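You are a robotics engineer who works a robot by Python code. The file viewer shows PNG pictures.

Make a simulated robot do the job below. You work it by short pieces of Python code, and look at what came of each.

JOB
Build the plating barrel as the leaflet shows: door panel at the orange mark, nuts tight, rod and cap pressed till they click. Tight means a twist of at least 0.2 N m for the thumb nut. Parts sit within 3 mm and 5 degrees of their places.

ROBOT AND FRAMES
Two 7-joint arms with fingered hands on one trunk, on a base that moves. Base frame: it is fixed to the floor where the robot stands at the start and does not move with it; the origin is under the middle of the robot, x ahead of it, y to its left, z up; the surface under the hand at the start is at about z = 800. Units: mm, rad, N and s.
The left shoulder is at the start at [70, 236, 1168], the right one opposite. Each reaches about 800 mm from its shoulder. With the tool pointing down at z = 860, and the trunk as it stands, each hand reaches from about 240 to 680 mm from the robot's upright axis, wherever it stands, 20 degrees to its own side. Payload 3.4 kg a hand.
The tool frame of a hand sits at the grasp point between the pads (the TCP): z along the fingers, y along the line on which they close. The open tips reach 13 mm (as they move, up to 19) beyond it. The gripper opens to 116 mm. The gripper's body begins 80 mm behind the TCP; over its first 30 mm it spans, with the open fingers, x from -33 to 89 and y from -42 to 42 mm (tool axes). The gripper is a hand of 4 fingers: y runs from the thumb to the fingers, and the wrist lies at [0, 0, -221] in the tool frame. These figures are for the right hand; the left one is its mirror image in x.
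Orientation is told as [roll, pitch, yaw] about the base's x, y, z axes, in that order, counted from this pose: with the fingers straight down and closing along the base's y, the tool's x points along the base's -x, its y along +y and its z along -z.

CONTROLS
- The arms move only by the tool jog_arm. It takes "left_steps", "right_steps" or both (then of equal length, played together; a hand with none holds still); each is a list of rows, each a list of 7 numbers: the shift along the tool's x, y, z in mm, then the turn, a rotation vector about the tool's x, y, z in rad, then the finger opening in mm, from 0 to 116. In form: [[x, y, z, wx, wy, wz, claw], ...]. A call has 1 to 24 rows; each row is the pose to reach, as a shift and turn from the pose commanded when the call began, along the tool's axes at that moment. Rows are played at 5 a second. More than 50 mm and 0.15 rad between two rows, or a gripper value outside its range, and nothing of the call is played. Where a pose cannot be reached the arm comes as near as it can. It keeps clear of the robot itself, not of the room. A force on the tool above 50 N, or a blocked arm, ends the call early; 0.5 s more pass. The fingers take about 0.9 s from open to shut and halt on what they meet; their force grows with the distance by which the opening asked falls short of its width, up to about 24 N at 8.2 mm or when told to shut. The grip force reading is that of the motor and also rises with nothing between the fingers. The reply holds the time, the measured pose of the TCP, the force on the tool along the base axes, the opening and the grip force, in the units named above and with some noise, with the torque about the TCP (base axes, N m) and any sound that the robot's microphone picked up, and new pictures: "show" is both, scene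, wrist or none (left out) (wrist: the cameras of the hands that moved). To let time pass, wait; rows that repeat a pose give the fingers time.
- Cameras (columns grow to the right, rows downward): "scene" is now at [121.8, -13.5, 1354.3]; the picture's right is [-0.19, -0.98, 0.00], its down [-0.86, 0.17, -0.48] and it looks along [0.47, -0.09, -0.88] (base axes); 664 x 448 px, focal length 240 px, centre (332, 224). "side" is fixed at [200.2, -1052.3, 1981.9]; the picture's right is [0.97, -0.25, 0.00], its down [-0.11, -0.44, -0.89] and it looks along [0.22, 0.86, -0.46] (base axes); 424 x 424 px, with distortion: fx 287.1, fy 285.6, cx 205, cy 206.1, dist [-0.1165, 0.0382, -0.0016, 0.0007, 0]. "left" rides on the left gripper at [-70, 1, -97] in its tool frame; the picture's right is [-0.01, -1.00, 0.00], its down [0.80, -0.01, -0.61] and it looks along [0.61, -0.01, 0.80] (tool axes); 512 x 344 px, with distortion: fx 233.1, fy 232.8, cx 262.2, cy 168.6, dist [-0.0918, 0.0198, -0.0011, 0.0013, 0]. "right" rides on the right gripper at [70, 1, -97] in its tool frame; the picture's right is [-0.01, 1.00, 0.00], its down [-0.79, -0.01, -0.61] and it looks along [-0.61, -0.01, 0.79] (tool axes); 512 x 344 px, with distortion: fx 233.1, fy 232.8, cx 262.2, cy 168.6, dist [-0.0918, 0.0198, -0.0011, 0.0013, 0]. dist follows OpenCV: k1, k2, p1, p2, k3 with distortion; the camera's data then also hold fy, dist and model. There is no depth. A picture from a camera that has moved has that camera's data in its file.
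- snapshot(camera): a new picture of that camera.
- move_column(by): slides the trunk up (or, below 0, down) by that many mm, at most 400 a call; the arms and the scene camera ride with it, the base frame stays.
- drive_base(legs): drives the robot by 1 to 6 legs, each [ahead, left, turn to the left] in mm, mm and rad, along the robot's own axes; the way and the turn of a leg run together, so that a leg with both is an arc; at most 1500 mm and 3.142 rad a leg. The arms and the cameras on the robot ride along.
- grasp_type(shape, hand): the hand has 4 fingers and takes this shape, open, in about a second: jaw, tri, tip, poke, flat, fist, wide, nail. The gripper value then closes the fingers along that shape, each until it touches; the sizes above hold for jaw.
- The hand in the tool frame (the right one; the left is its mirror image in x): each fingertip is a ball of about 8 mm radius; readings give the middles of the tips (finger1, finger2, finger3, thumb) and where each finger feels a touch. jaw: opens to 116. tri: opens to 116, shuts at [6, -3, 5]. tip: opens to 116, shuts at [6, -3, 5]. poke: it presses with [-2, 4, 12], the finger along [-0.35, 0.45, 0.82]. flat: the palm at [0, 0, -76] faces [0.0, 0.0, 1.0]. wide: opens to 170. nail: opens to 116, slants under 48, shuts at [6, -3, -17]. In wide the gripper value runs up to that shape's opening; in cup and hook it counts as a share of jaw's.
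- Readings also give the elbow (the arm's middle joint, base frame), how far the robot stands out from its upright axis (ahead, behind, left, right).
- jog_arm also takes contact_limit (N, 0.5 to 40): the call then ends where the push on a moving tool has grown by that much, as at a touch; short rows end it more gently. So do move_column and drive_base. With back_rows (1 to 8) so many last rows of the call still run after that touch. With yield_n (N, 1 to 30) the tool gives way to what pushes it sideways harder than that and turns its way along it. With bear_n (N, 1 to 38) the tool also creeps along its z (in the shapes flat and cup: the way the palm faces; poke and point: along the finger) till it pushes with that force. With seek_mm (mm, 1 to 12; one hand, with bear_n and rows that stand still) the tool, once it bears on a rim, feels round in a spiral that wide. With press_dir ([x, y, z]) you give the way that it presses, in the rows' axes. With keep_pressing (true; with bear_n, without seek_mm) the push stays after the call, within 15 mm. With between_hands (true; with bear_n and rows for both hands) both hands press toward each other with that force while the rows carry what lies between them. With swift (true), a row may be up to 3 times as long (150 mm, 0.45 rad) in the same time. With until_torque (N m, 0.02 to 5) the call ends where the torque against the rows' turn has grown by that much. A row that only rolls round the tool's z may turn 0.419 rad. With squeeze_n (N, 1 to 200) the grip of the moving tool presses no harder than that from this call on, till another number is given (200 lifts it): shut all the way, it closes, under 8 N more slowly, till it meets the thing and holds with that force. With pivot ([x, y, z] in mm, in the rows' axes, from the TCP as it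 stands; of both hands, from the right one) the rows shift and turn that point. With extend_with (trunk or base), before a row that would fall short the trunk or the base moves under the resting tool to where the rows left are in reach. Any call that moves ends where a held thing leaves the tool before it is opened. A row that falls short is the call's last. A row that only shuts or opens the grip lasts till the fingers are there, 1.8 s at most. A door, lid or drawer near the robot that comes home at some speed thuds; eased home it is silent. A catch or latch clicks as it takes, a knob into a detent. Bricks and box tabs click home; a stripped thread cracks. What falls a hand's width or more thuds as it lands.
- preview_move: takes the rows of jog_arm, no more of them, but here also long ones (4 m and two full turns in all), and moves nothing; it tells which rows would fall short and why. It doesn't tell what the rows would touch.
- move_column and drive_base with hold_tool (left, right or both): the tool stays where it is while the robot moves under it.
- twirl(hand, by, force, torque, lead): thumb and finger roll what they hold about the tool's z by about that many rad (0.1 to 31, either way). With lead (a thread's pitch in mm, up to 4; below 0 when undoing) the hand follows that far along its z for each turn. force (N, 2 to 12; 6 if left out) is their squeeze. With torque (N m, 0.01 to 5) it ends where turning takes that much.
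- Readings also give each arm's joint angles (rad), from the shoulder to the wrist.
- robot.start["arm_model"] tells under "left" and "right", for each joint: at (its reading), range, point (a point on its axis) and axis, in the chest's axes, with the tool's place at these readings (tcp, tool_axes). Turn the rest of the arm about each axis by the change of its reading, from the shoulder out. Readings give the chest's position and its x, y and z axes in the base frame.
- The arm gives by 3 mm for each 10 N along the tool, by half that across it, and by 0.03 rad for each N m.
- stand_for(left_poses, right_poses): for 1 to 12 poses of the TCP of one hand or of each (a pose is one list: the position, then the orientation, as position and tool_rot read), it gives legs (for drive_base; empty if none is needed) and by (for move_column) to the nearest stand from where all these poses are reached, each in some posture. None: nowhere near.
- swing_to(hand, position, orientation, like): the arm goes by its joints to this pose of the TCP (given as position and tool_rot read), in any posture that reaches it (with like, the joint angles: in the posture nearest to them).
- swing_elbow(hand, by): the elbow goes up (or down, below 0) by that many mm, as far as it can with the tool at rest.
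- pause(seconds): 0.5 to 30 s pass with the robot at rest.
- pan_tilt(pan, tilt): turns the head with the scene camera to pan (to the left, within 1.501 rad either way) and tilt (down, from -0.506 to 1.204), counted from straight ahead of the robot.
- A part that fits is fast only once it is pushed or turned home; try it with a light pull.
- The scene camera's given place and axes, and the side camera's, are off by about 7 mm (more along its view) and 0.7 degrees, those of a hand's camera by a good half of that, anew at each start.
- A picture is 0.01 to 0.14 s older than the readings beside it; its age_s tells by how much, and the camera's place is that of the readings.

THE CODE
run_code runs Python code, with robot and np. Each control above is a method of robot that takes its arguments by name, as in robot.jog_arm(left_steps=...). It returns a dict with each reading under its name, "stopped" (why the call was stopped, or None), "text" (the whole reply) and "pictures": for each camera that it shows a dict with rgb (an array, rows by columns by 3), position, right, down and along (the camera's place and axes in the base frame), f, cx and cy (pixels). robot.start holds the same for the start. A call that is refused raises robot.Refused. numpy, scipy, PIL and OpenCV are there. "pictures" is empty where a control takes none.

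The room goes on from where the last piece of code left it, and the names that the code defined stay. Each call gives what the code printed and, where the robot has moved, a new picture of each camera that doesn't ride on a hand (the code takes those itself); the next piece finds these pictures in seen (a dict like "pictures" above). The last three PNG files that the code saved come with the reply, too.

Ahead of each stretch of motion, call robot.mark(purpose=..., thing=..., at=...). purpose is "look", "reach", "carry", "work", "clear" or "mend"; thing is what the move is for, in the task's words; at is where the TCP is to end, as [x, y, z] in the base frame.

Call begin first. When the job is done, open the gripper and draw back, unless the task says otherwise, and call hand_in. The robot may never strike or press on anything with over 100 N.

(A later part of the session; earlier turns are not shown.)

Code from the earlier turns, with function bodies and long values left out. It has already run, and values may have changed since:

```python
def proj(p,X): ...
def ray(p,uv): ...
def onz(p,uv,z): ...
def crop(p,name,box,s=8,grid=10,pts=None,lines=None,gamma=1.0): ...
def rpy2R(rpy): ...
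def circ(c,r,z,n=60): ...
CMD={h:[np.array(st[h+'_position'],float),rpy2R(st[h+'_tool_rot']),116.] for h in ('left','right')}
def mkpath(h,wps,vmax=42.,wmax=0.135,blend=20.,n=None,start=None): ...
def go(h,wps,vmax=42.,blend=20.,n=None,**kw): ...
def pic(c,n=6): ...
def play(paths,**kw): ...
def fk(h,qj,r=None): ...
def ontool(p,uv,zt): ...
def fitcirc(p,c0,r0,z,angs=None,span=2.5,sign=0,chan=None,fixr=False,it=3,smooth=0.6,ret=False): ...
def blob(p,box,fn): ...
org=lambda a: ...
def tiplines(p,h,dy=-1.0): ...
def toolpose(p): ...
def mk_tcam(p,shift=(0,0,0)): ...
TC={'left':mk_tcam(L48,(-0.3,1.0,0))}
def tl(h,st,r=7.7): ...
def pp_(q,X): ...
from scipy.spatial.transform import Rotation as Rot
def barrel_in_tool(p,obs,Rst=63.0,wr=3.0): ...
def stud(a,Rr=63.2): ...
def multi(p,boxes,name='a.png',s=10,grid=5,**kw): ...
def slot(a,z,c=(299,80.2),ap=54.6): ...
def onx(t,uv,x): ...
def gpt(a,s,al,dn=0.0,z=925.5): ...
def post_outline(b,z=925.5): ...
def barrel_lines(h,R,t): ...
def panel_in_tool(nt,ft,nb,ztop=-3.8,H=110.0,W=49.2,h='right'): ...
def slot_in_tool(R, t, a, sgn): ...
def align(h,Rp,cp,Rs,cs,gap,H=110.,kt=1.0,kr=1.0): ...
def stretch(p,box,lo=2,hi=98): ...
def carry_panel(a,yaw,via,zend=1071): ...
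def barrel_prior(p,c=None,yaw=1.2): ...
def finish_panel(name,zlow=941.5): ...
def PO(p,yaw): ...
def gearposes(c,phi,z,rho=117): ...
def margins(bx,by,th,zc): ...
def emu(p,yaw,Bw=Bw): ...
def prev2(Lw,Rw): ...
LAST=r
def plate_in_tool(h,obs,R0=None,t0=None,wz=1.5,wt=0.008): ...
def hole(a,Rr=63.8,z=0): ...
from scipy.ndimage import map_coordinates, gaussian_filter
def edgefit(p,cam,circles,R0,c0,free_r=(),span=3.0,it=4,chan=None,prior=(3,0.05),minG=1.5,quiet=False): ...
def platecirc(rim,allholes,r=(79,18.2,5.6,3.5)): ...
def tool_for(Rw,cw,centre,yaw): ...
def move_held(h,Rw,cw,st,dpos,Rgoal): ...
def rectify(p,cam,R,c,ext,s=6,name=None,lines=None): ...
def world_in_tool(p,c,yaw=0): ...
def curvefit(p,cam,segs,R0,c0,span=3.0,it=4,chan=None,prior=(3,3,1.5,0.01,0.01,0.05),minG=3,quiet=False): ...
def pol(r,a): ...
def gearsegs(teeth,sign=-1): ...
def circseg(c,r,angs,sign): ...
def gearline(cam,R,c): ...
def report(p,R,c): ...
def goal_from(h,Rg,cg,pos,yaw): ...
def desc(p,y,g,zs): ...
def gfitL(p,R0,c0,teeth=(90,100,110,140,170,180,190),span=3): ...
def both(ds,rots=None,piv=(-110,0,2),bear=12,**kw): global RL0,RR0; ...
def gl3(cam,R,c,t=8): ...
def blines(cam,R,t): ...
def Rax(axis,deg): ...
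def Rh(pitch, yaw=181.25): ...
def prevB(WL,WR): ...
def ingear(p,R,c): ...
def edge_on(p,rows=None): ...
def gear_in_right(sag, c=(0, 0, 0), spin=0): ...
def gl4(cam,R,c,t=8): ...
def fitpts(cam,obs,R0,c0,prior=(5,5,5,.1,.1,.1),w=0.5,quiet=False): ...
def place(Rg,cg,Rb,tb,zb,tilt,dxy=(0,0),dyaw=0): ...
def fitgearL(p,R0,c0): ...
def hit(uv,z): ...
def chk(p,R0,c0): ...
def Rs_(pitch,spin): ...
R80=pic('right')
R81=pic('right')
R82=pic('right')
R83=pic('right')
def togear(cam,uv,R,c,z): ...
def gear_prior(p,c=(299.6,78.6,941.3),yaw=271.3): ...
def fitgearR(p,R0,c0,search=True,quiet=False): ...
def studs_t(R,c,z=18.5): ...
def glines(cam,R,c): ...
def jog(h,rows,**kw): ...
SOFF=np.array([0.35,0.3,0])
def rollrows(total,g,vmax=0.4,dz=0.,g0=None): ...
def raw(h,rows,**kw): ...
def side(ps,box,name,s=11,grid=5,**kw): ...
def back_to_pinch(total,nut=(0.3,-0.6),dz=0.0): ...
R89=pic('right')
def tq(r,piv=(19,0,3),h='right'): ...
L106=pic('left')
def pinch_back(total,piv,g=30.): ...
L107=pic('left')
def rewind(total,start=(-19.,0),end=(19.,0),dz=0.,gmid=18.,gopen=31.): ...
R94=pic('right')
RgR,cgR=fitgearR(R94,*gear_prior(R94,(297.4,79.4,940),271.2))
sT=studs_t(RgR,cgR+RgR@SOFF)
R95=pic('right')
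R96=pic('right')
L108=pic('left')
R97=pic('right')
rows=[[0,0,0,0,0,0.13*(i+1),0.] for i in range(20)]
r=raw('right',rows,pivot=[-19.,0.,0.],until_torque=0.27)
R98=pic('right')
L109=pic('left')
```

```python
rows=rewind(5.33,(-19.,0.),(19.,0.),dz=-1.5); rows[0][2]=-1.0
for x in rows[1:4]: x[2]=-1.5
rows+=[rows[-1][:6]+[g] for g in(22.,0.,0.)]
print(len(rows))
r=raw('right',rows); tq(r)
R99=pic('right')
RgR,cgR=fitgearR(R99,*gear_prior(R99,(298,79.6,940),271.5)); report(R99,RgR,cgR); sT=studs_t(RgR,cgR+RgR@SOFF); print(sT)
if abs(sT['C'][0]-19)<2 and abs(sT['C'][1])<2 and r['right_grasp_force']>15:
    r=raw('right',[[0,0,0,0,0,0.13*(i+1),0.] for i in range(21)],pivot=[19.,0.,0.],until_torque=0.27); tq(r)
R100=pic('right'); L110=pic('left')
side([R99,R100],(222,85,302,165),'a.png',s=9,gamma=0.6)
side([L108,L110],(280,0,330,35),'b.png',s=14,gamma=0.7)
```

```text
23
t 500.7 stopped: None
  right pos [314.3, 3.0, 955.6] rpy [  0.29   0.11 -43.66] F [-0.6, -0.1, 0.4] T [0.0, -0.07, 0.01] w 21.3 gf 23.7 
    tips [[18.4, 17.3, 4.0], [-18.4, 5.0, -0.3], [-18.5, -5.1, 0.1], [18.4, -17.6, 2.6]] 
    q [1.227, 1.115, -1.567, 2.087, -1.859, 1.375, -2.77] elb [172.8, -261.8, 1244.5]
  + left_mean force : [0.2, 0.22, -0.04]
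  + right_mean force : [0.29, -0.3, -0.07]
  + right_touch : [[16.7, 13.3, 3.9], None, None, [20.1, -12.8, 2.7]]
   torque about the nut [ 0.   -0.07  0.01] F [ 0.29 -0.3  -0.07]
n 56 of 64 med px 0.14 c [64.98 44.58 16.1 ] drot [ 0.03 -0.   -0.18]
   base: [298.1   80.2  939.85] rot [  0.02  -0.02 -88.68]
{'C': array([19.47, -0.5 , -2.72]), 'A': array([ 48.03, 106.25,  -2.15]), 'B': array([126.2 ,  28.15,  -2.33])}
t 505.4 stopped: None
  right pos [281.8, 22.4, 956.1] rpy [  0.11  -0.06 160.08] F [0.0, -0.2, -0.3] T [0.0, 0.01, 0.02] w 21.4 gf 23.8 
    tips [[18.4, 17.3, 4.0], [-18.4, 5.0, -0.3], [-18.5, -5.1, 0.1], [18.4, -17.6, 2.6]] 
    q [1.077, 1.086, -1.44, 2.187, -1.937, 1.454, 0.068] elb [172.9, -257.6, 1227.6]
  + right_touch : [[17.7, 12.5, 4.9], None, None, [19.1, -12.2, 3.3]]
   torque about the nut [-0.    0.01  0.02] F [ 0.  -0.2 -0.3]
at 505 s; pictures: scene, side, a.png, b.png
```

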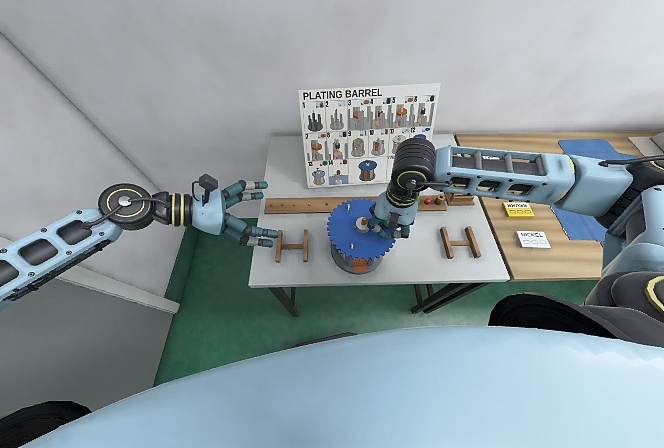

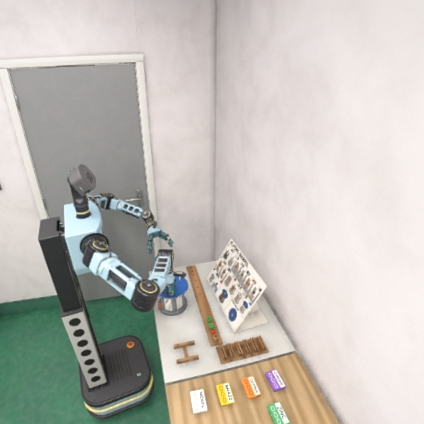

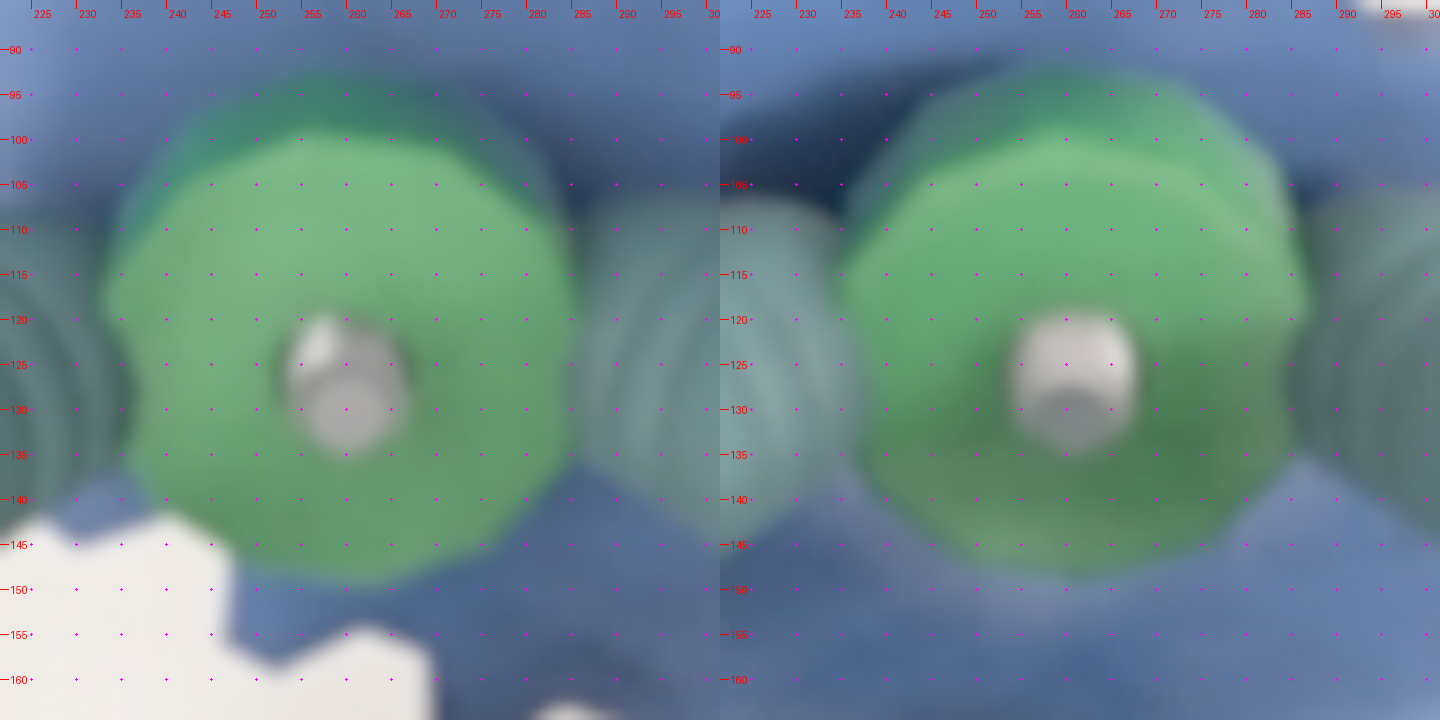

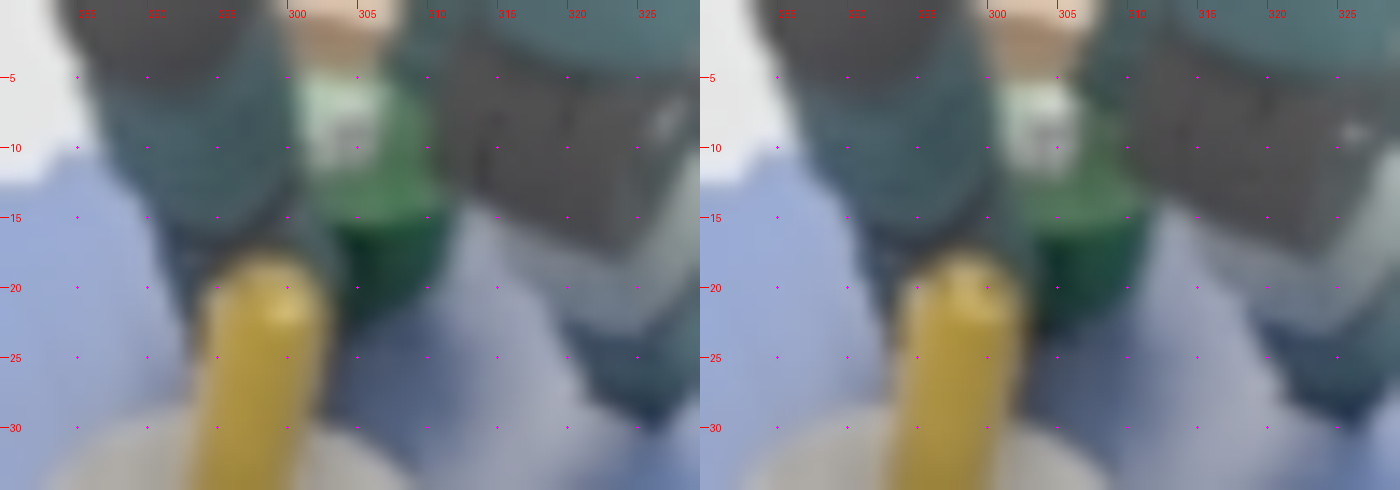

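```python
green=lambda g: g[...,1]-0.5*(g[...,0]+g[...,2])
def nutsegs(skip=(),Rn=13.0):
    P,N=[],[]
    for k in range(12):
        if k in skip: continue
        a,b=pol(Rn,30*k),pol(Rn,30*k+30); n=pol(1,30*k+15)
        for f in(0.3,0.5,0.7): P.append(a+f*(b-a)); N.append(n)
    return np.array(P),np.array(N)
def fitnut(p,c0,skipang=(),chan=None,fixz=False,quiet=True):
    best=None; R0=np.diag([1.,-1,-1]); g=lambda im: im[...,1]
    for sp in range(0,30,5):
        Rr=R0@Rax([0,0,1],sp); P,N=nutsegs(); an=np.degrees(np.arctan2(*(N@Rr.T)[:,1::-1].T))%360
        ok=np.ones(len(P),bool)
        for lo,hi in skipang: ok&=~((an>=lo)&(an<=hi))
        R,c,E=curvefit(p,TC[p['cam']],[(P[ok],N[ok],0)],Rr,np.array(c0,float),chan=chan or g,prior=(2,2,0.01 if fixz else 3,.003,.003,.1),quiet=True,span=2.5)
        d=np.linalg.norm(E[:,None]-proj(TC[p['cam']],P[ok]@R.T+c)[None],axis=2).min(1); sc=np.mean(np.minimum(d,1))+0.02*(ok.sum()-len(E))
        if best is None or sc<best[0]: best=(sc,R,c)
    return best[1],best[2],best[0]
for nm,p,c0,sk in(('R80',R80,(0.1,-0.4,45.5),()),('R81',R81,(0,1.1,1.5),()),('R89',R89,(18.2,.6,-.5),()),('R94',R94,(18.6,-.3,2),())):
    R,c,s=fitnut(p,c0,sk); st=p['st']; print(nm,c.round(2),round(s,2),(np.array(st['right_position'])+rpy2R(st['right_tool_rot'])@c).round(1))
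    if nm in('R89','R94'):
        Rg_,cg_=fitgearR(p,*gear_prior(p,(298,79.9,939.5),271.5),quiet=True); print('   top above gear',(Rg_.T@(c-cg_)).round(2))
# tray edges
for nm,p in(('R80',R80),('R81',R81)):
    g=p['rgb'].astype(float); ch=gaussian_filter(g[...,0]-g[...,2],0.7)
    for v in(10,40,70):
        d=np.gradient(ch[v]); a=150+np.argmax(d[150:260]); b=260+np.argmin(d[260:380])
        f=lambda i,s:(i+ (lambda y0,y1,y2:0.5*(y0-y2)/(y0-2*y1+y2))(*(s*d[i-1:i+2])))
        rr=ray(TC['right'],[(f(a,1),v),(f(b,-1),v)]); print(nm,v,round(f(a,1),2),round(f(b,-1),2),'width/depth',round(rr[1,1]/rr[1,2]-rr[0,1]/rr[0,2],4))
```

```text
R80 [-2.44 -0.48 50.76] 0.33 [460.4 -41.6 818. ]
R81 [-1.76  1.18  3.77] 0.2 [459.8 -39.8 819.4]
R89 [18.78  0.47 -1.99] 0.22 [299.4  16.4 956.6]
   top above gear [64.01 -0.02 17.32]
R94 [19.22 -0.38  0.52] 0.27 [300.4  16.  956. ]
   top above gear [63.92 -0.04 16.6 ]
R80 10 207.47 309.37 width/depth 0.3725
R80 40 210.74 306.95 width/depth 0.3731
R80 70 214.16 304.21 width/depth 0.3724
R81 10 192.0 331.71 width/depth 0.512
R81 40 196.06 327.84 width/depth 0.5122
R81 70 200.38 323.89 width/depth 0.512
at 505 s; pictures: none, as the robot has not moved
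```

```python
r=raw('right',[[0,0,-0.5,0,0,0,31.]]+[[x,0,-0.7,0,0,0,31.] for x in(6.,19.,32.,37.8)]+[[37.8,0,-0.7,0,0,0,g] for g in(22.,0.,0.)])
tq(r,(-19,0,3)); R101=pic('right')
r=raw('right',[[0,0,0,0,0,0.13*(i+1),0.] for i in range(20)],pivot=[-19.,0.,0.],until_torque=0.27)
tq(r,(-19,0,3))
R102=pic('right'); L111=pic('left')
side([R101,R102],(222,140,302,220),'a.png',s=9,gamma=0.6)
side([L109,L111],(280,0,330,35),'b.png',s=14,gamma=0.7)
```

```text
t 513.1 stopped: None
  right pos [316.0, 9.5, 956.0] rpy [  0.11   0.06 160.14] F [-0.3, 0.5, -1.5] T [-0.02, -0.08, 0.01] w 19.8 gf 23.9 
    tips [[19.0, 2.2, -2.0], [-18.8, 17.1, 3.4], [-19.5, -16.7, 3.9], [18.8, -7.9, -0.1]] 
    q [1.096, 1.079, -1.415, 2.068, -1.897, 1.443, -0.049] elb [171.2, -258.1, 1226.1]
  + left_mean force : [-0.01, -0.02, -0.01]
  + right_mean force : [0.22, 0.99, -1.62]
  + right_touch : [None, [-18.6, 11.4, 3.6], [-17.7, -13.7, 4.6], None]
   torque about the nut [-0.01 -0.05  0.03] F [ 0.22  0.99 -1.62]
t 517.7 stopped: None
  right pos [281.7, 14.2, 955.6] rpy [-0.11 -0.23 11.34] F [1.3, -0.3, -1.9] T [0.01, -0.01, 0.14] w 19.8 gf 24.1 
    tips [[19.0, 2.2, -2.0], [-18.8, 17.1, 3.4], [-19.5, -16.7, 3.9], [18.8, -7.9, -0.1]] 
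    q [0.929, 1.112, -1.286, 2.204, -1.976, 1.494, 2.621] elb [155.0, -264.7, 1211.4]
  + right_touch : [None, [-19.1, 12.7, 4.1], [-18.5, -12.9, 4.2], None]
   torque about the nut [ 0.02 -0.04  0.15] F [ 1.3 -0.3 -1.9]
at 518 s; pictures: scene, side, a.png, b.png
```

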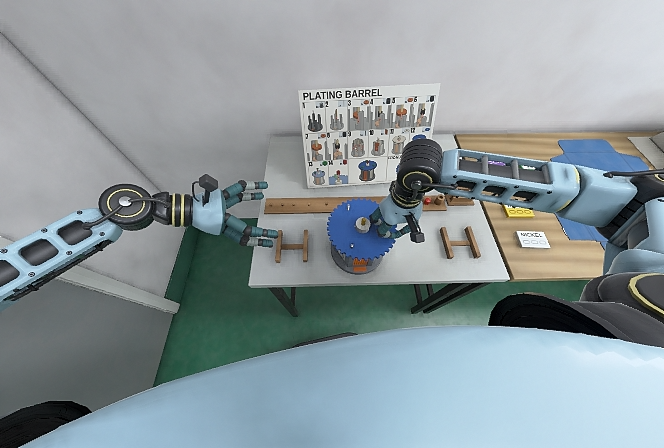

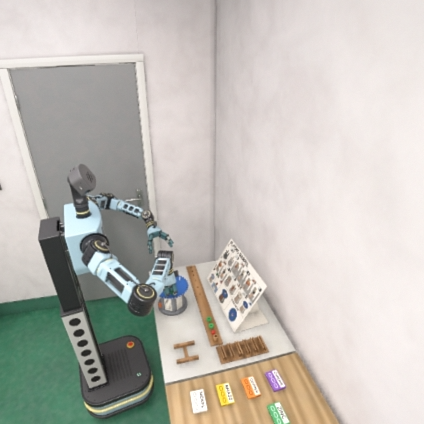

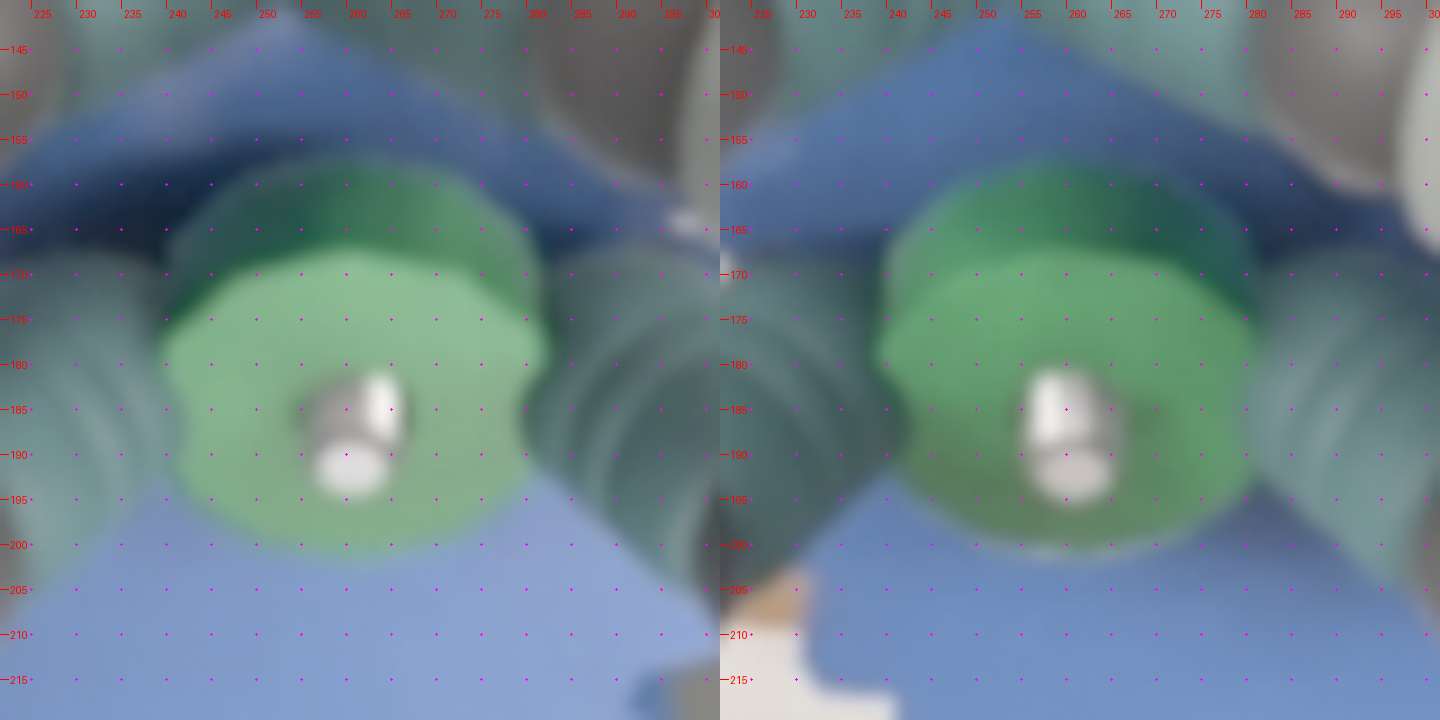

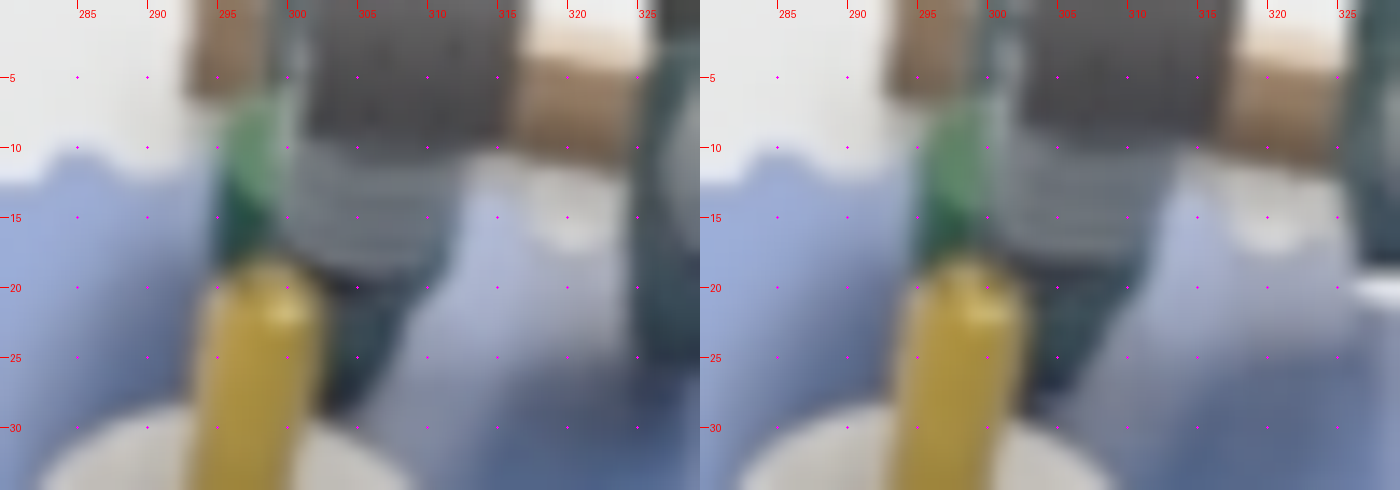

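```python
print(LAST["right joints allow a turn about the tool's z of"])
r=raw('right',[[0,0,0,0,0,0.06*(i+1),0.] for i in range(6)],pivot=[-19.,0.,0.],until_torque=0.17)
tq(r,(-19,0,3))
R103=pic('right')
side([R102,R103],(222,140,302,220),'a.png',s=9,gamma=0.6)
RgR,cgR=fitgearR(R103,*gear_prior(R103,(298,79.6,940),271.3)); report(R103,RgR,cgR)
```

```text
[0.349, -5.585]
t 521.6 stopped: None
  right pos [281.3, 18.3, 956.6] rpy [ 0.11 -0.34 -9.  ] F [-1.1, -0.7, -1.3] T [-0.02, 0.06, 0.28] w 19.8 gf 24.7 
    tips [[19.0, 2.2, -2.0], [-19.5, 17.7, 3.6], [-19.5, -16.7, 3.9], [18.8, -7.9, -0.1]] 
    q [0.899, 1.086, -1.251, 2.199, -1.988, 1.513, 2.985] elb [158.8, -263.2, 1207.5]
  + right_touch : [None, [-19.8, 11.3, 4.0], [-17.8, -12.9, 3.2], None]
   torque about the nut [-0.02  0.03  0.3 ] F [-1.1 -0.7 -1.3]
n 66 of 72 med px 0.13 c [-6.81 62.19 16.71] drot [ 0.1   0.57 -0.78]
   base: [297.85  78.68 940.05] rot [  0.52   0.37 -89.48]
at 522 s; pictures: scene, side, a.png
```

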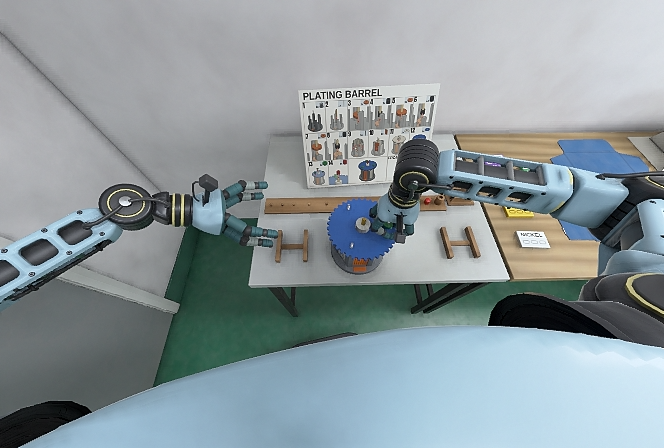

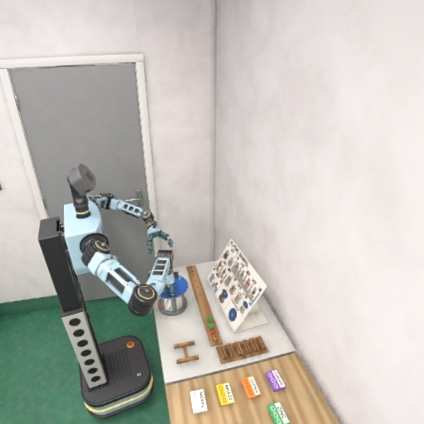

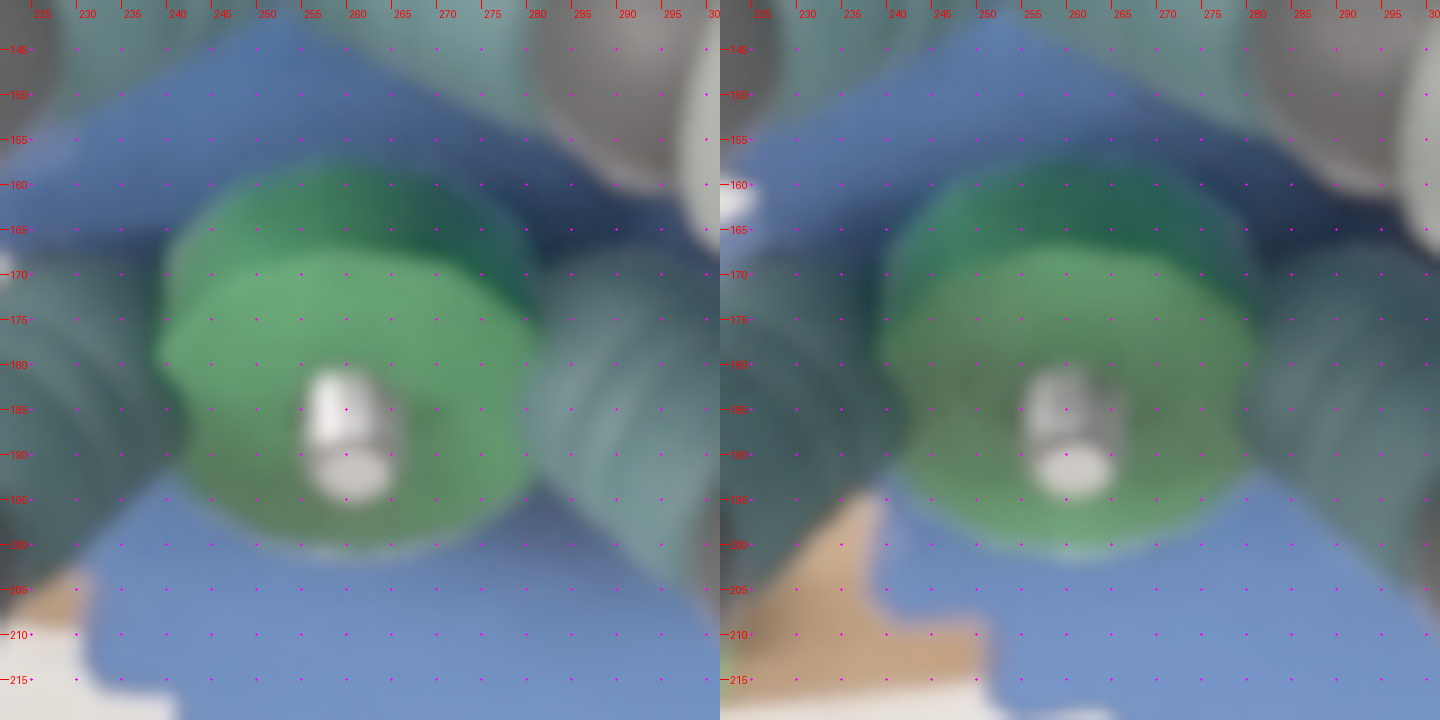

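```python
robot.mark(purpose='reach',thing='green thumb nut',at=[460.4,-82.3,823.5])
def ypath(h,wps,vmax=35.,wmax=0.14,blend=20.,y0=None):
    """waypoints (pos,yaw deg unwrapped,grip): yaw is interpolated as given, also past 180 degrees"""
    y=y0; out=[]; p=CMD[h][0]; g=CMD[h][2]
    for q,yy,gg in wps:
        k=int(abs(yy-y)//80)+1
        for i in range(1,k+1): out.append((p+(np.array(q,float)-p)*i/k,y+(yy-y)*i/k,g+(gg-g)*i/k))
        p,y,g=np.array(q,float),yy,gg
    return mkpath(h,out,vmax=vmax,wmax=wmax,blend=blend)
r=raw('right',[[0,0,-0.5,0,0,0,31.]])
p0=CMD['right'][0].copy()
P=ypath('right',[(p0+[0,-1,30],-3,31),((335,-20,1000),50,22),((440,-72,930),140,20),((460.4,-82.3,866),180,20)],y0=-9,wmax=0.145)
print(len(P))
r=play({'right':P})
R104=pic('right'); L112=pic('left')
st=LAST; Rm=rpy2R(st['right_tool_rot']); pm=np.array(st['right_position'])
Rn,cn,s=fitnut(R104,Rm.T@(np.array([460.3,-83,820])-pm)); print(cn,s,pm+Rm@cn, onz(TC['right'],proj(TC['right'],cn),pm[2]-821))
crop(R104,'a.png',(170,50,350,200),7,10,gamma=0.8,lines=[proj(TC['right'],circ((0,0),13,0,13)@Rn.T+cn)])
crop(L112,'b.png',(220,0,370,90),8,5,gamma=0.8)
```

```text
t 522.8 stopped: None
  right pos [281.0, 19.8, 958.5] rpy [ 0.06 -0.17 -9.45] F [0.3, 0.4, -0.6] T [-0.03, -0.01, 0.02] w 30.6 gf 0.0 
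    tips [[19.6, 23.5, 4.1], [-20.0, 23.5, 4.8], [-19.4, -24.6, 5.3], [18.7, -23.2, 4.1]] 
    q [0.899, 1.084, -1.25, 2.199, -1.984, 1.517, 2.995] elb [158.8, -263.2, 1207.5]
25
t 528.7 stopped: None
  right pos [459.7, -82.5, 864.4] rpy [ -0.06  -0.29 179.74] F [-1.0, -0.2, 0.5] T [0.03, 0.01, 0.0] w 20.8 gf 0.2 
    tips [[19.1, 18.4, 4.2], [-19.5, 19.0, 5.7], [-19.6, -19.2, 5.0], [19.3, -18.1, 5.1]] 
    q [1.026, 0.848, -1.377, 1.211, -1.829, 1.243, -1.014] elb [204.3, -210.7, 1194.3]
[-1.71  0.51 48.72] 0.322676697540606 [457.74 -82.95 815.69] [[ 0.87  0.51 43.4 ]]
at 529 s; pictures: scene, side, a.png, b.png
```

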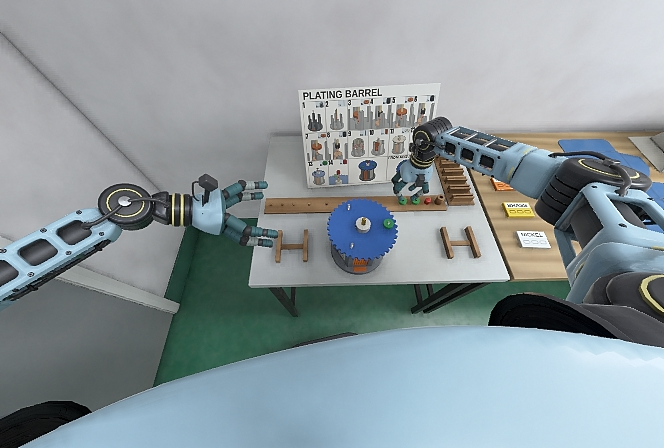

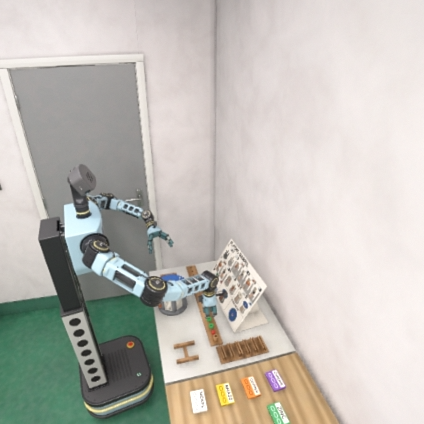

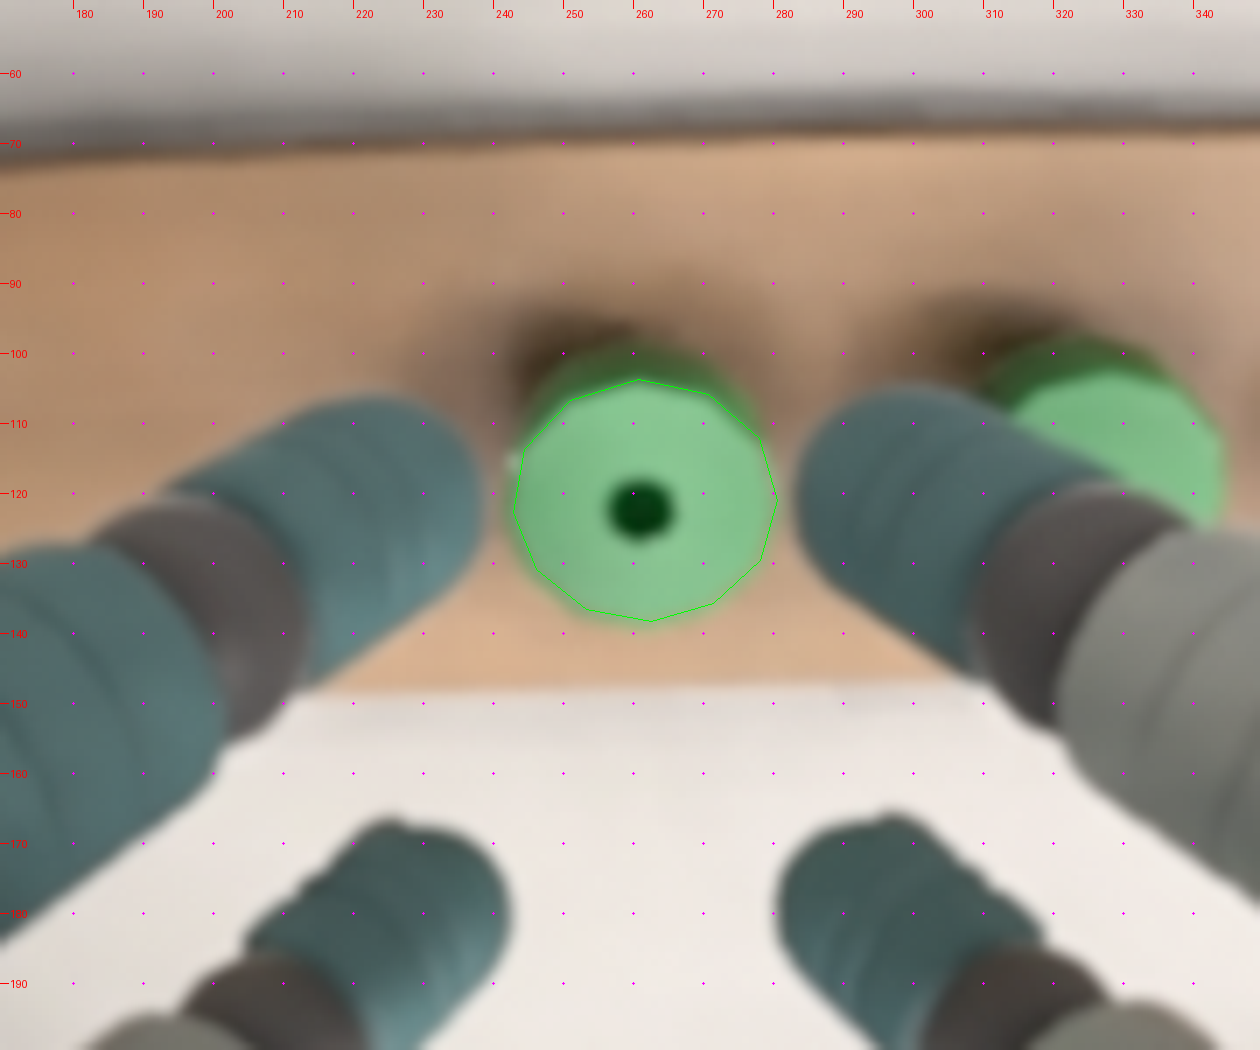

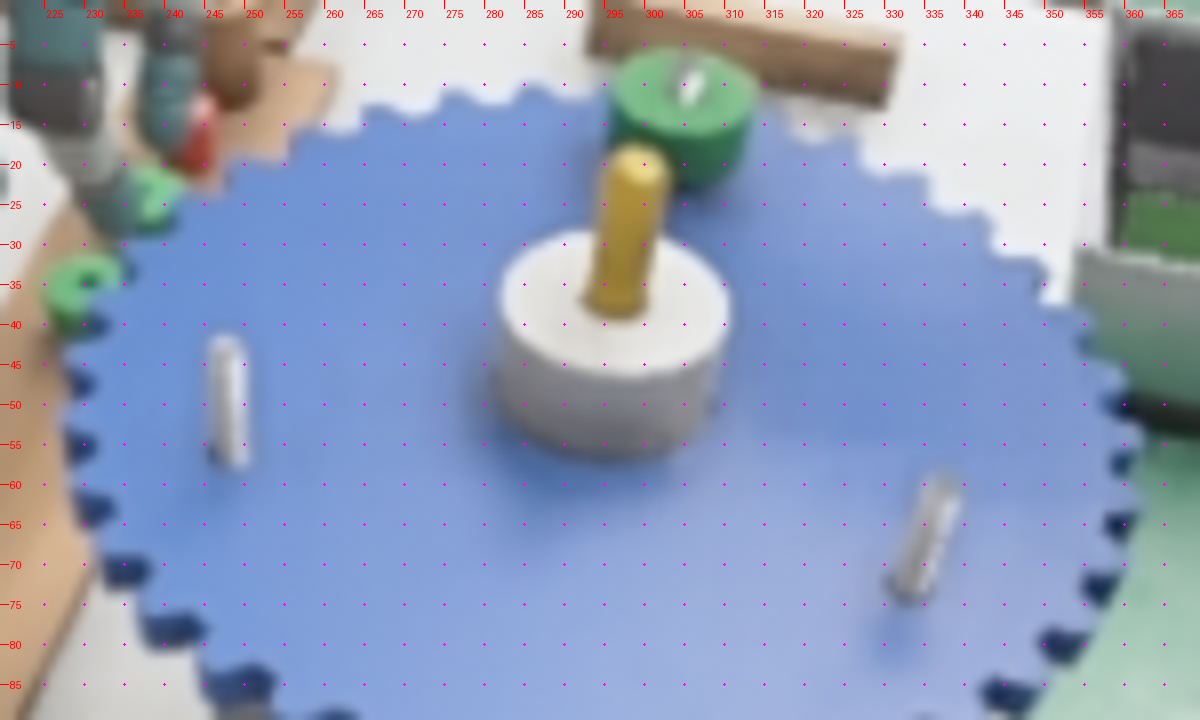

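```python
p1=CMD['right'][0]+CMD['right'][1]@np.array([1.0,0.6,42.0])
r=go('right',[(p1,None,18)],vmax=14,contact_limit=3)
R105=pic('right')
def darkc(p,u0,v0,w=9):
    g=p['rgb'].astype(float)[int(v0)-w:int(v0)+w+1,int(u0)-w:int(u0)+w+1,1]; W=np.clip(0.5*(np.percentile(g,75)+g.min())-g,0,None); W=np.minimum(W,W.max()*0.5)
    yy,xx=np.mgrid[-w:w+1,-w:w+1]; return np.array([int(u0)+(W*xx).sum()/W.sum(),int(v0)+(W*yy).sum()/W.sum()])
u=darkc(R105,261,159,11); u1=darkc(R81,262,159,11); u2=darkc(R82,261,158,11); print(u,u1,u2,onz(TC['right'],u,2.0))
side([R81,R105],(215,110,305,200),'a.png',s=8,gamma=0.7,lines=[proj(TC['right'],circ((0.15,0),13,2.0))])
```

```text
t 531.1 stopped: None
  right pos [461.6, -82.9, 823.1] rpy [ -0.06  -0.29 179.74] F [1.5, 0.0, 0.1] T [-0.01, -0.01, -0.01] w 18.9 gf 0.0 
    tips [[19.3, 17.3, 5.0], [-18.8, 17.6, 3.9], [-19.2, -17.4, 3.9], [19.6, -18.2, 4.9]] 
    q [0.974, 0.761, -1.389, 1.061, -1.836, 1.157, -1.068] elb [203.3, -189.6, 1176.9]
  cmd [461.4 -82.9 824. ] [  0.   0. 180.] err [ 0.2 -0.  -0.9] [ 0.06  0.29 -0.26]
[261.15 161.42] [263.46 159.13] [260.86 158.49] [[-1.84 -0.06  2.  ]]
at 531 s; pictures: scene, side, a.png
```

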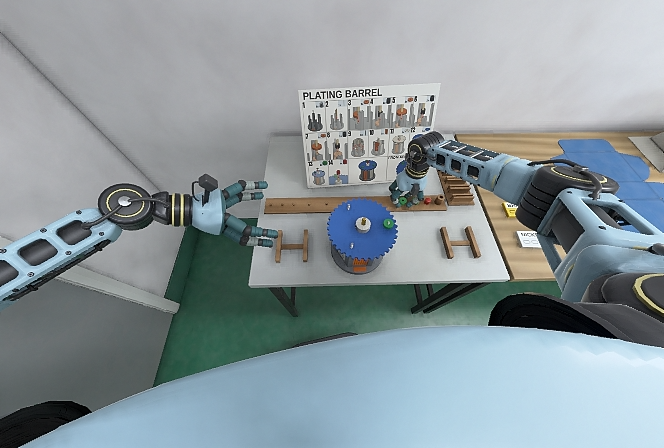

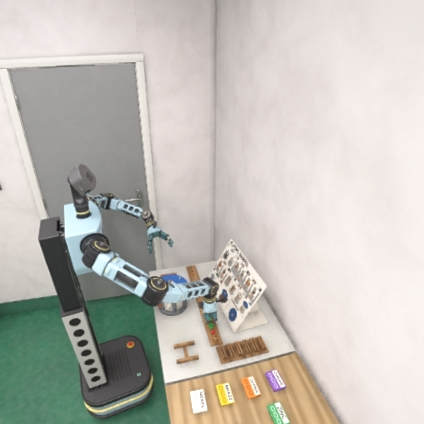

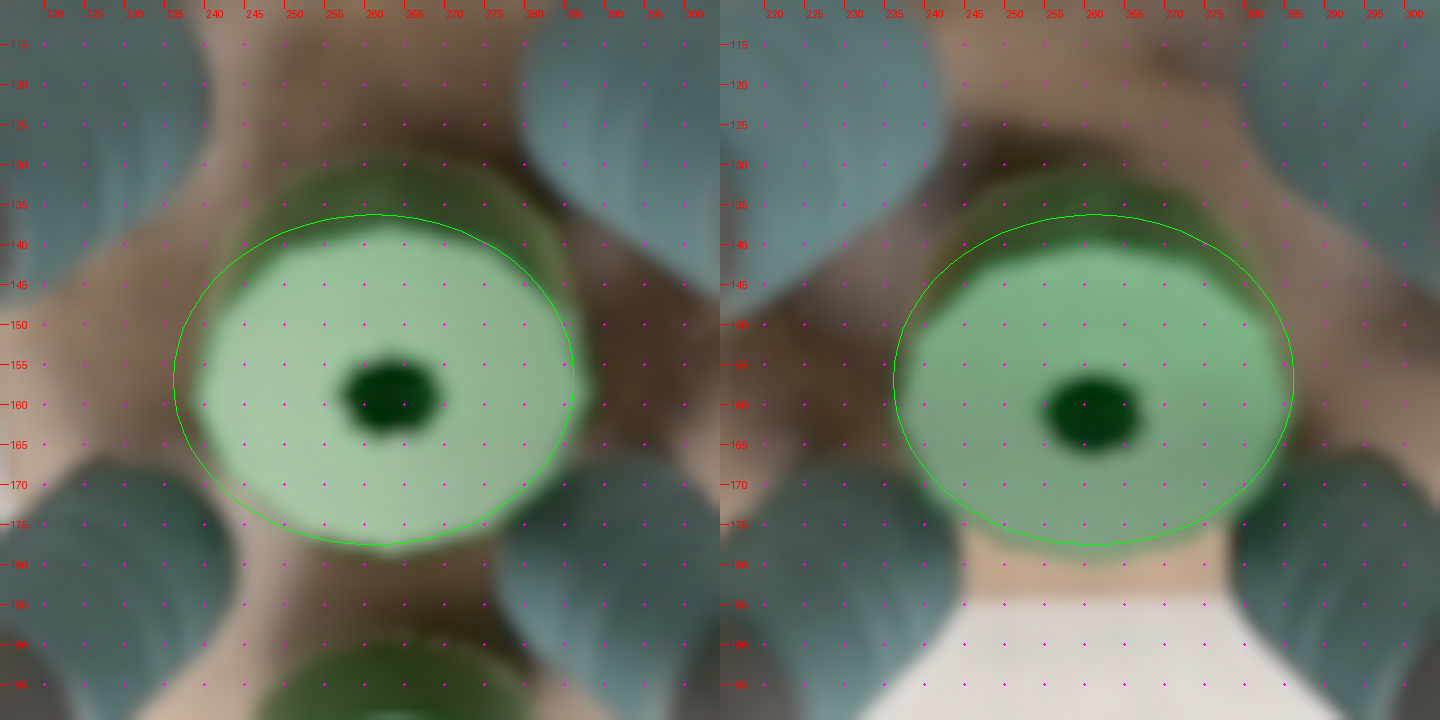

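```python
p1=CMD['right'][0]+CMD['right'][1]@np.array([-1.2,0,0.2])
r=play({'right':[(p1,CMD['right'][1].copy(),g) for g in (10,4,0,0)]})
robot.mark(purpose='carry',thing='green thumb nut',at=[353.5,112.,960.])
r=go('right',[(CMD['right'][0]+[0,0,16],None,0)],vmax=8,n=3)
R106=pic('right'); u=darkc(R106,261,159,9); print(u)
side([R83,R106],(215,110,305,200),'a.png',s=8,gamma=0.7,lines=[proj(TC['right'],circ((0.15,0),13,2.0))])
```

```text
t 532.8 stopped: None
  right pos [461.4, -82.3, 822.5] rpy [ -0.06  -0.29 179.74] F [-0.3, -1.1, -0.9] T [-0.01, 0.05, 0.0] w 0.0 gf 17.3 
    tips [[18.5, 2.8, 3.9], [-18.7, 3.7, 3.6], [-18.5, -2.7, 3.0], [19.6, -3.0, 2.6]] 
    q [0.972, 0.763, -1.391, 1.065, -1.836, 1.155, -1.066] elb [205.7, -192.4, 1174.3]
  + left_mean force : [-0.08, 0.0, 0.01]
  + right_mean force : [-0.21, 0.15, 0.06]
t 533.8 stopped: None
  right pos [460.4, -83.3, 838.4] rpy [ -0.06  -0.17 179.74] F [-0.1, -0.6, 0.1] T [0.01, -0.02, -0.01] w 0.0 gf 16.8 
    tips [[18.5, 2.8, 3.9], [-19.3, 2.9, 3.3], [-19.2, -4.6, 3.9], [18.9, -2.6, 3.9]] 
    q [0.99, 0.801, -1.386, 1.131, -1.838, 1.187, -1.04] elb [205.1, -199.1, 1179.5]
  cmd [460.2 -82.9 839.8] [  0.   0. 180.] err [ 0.2 -0.4 -1.4] [ 0.06  0.17 -0.26]
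[260.48 159.81]
at 534 s; pictures: scene, side, a.png
```

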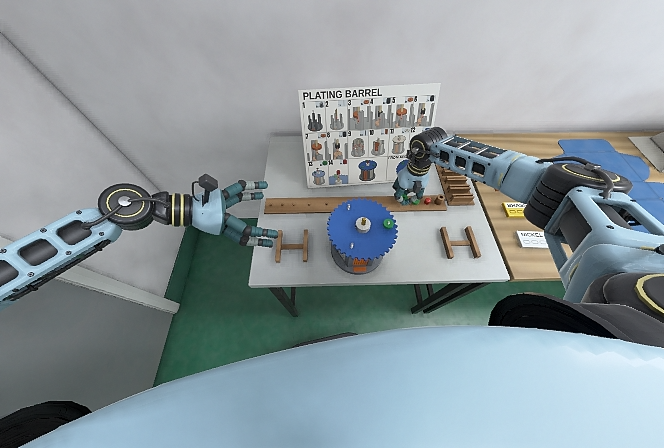

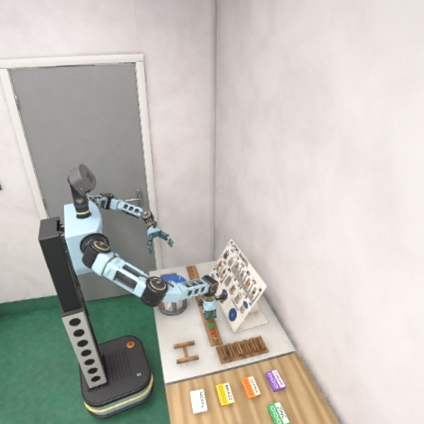

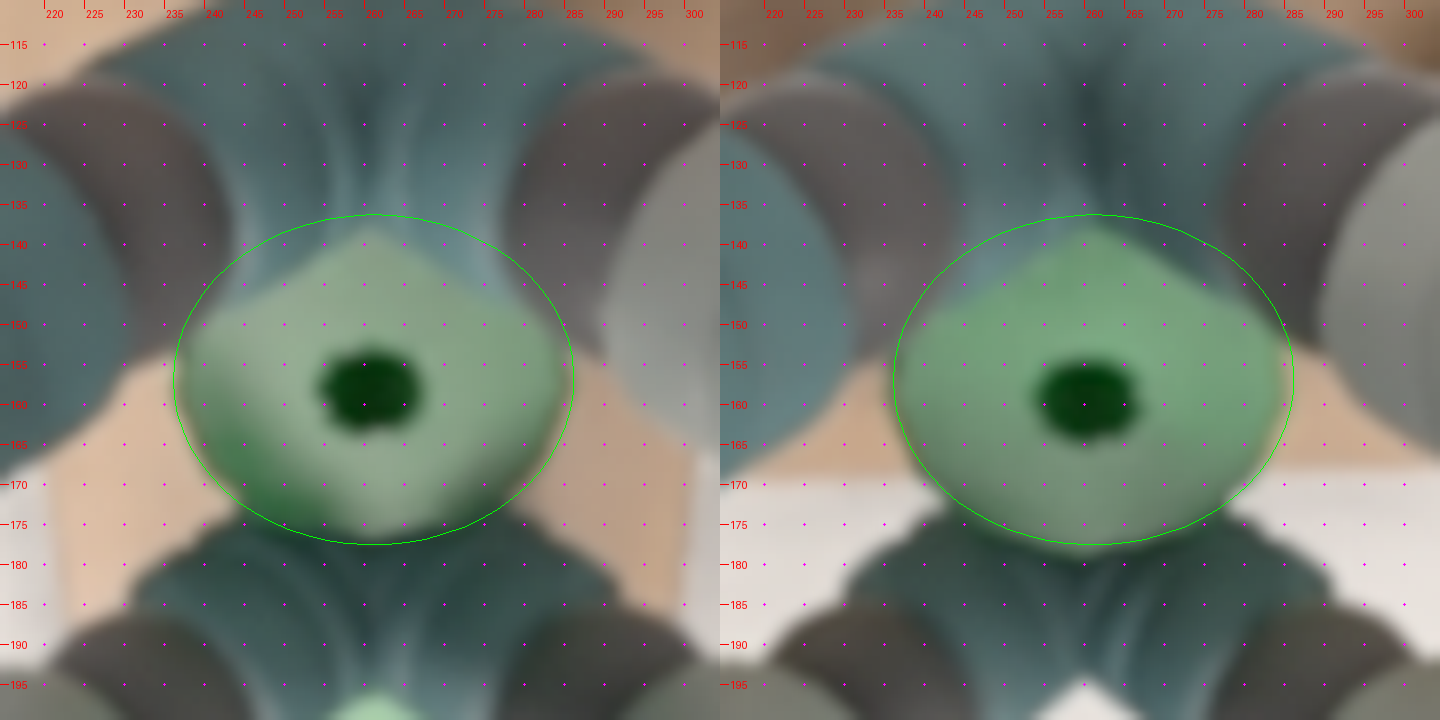

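```python
P=ypath('right',[((456,-60,940),220,0),((405,45,996),275,0),((355,109,993),314,0),((353.3,111.7,983),320,0)],y0=180,wmax=0.145)
print(len(P)); r=play({'right':P})
R107=pic('right'); L113=pic('left')
RgR,cgR=fitgearR(R107,*gear_prior(R107,(298,79.3,940),271.0)); report(R107,RgR,cgR); sT=studs_t(RgR,cgR+RgR@SOFF); print(sT)
print(darkc(R107,261,159,9))
crop(R107,'a.png',(0,0,400,220),3,0,lines=glines(TC['right'],RgR,cgR),gamma=0.7)
crop(L113,'b.png',(215,0,305,70),11,5,gamma=0.7)
```

```text
19
t 538.0 stopped: None
  right pos [354.0, 111.1, 983.1] rpy [  0.17   0.17 -40.28] F [0.3, 1.1, 0.6] T [0.0, -0.03, 0.04] w 0.0 gf 16.1 
    tips [[19.0, 3.6, 3.7], [-19.4, 2.4, 2.3], [-19.2, -4.6, 3.9], [19.3, -3.0, 3.1]] 
    q [1.279, 0.702, -1.499, 1.803, -1.815, 1.504, -2.728] elb [239.6, -167.0, 1233.7]
n 84 of 96 med px 0.12 c [ 21.19 -61.43  42.99] drot [-0.26 -0.06 -0.03]
   base: [298.11  78.12 939.99] rot [ -0.26   0.15 -89.03]
{'C': array([ -21.33, -109.33,   24.15]), 'A': array([ 0.23, -0.95, 24.9 ]), 'B': array([ 83.31, -73.81,  24.42])}
[259.3 159.2]
at 538 s; pictures: scene, side, a.png, b.png
```

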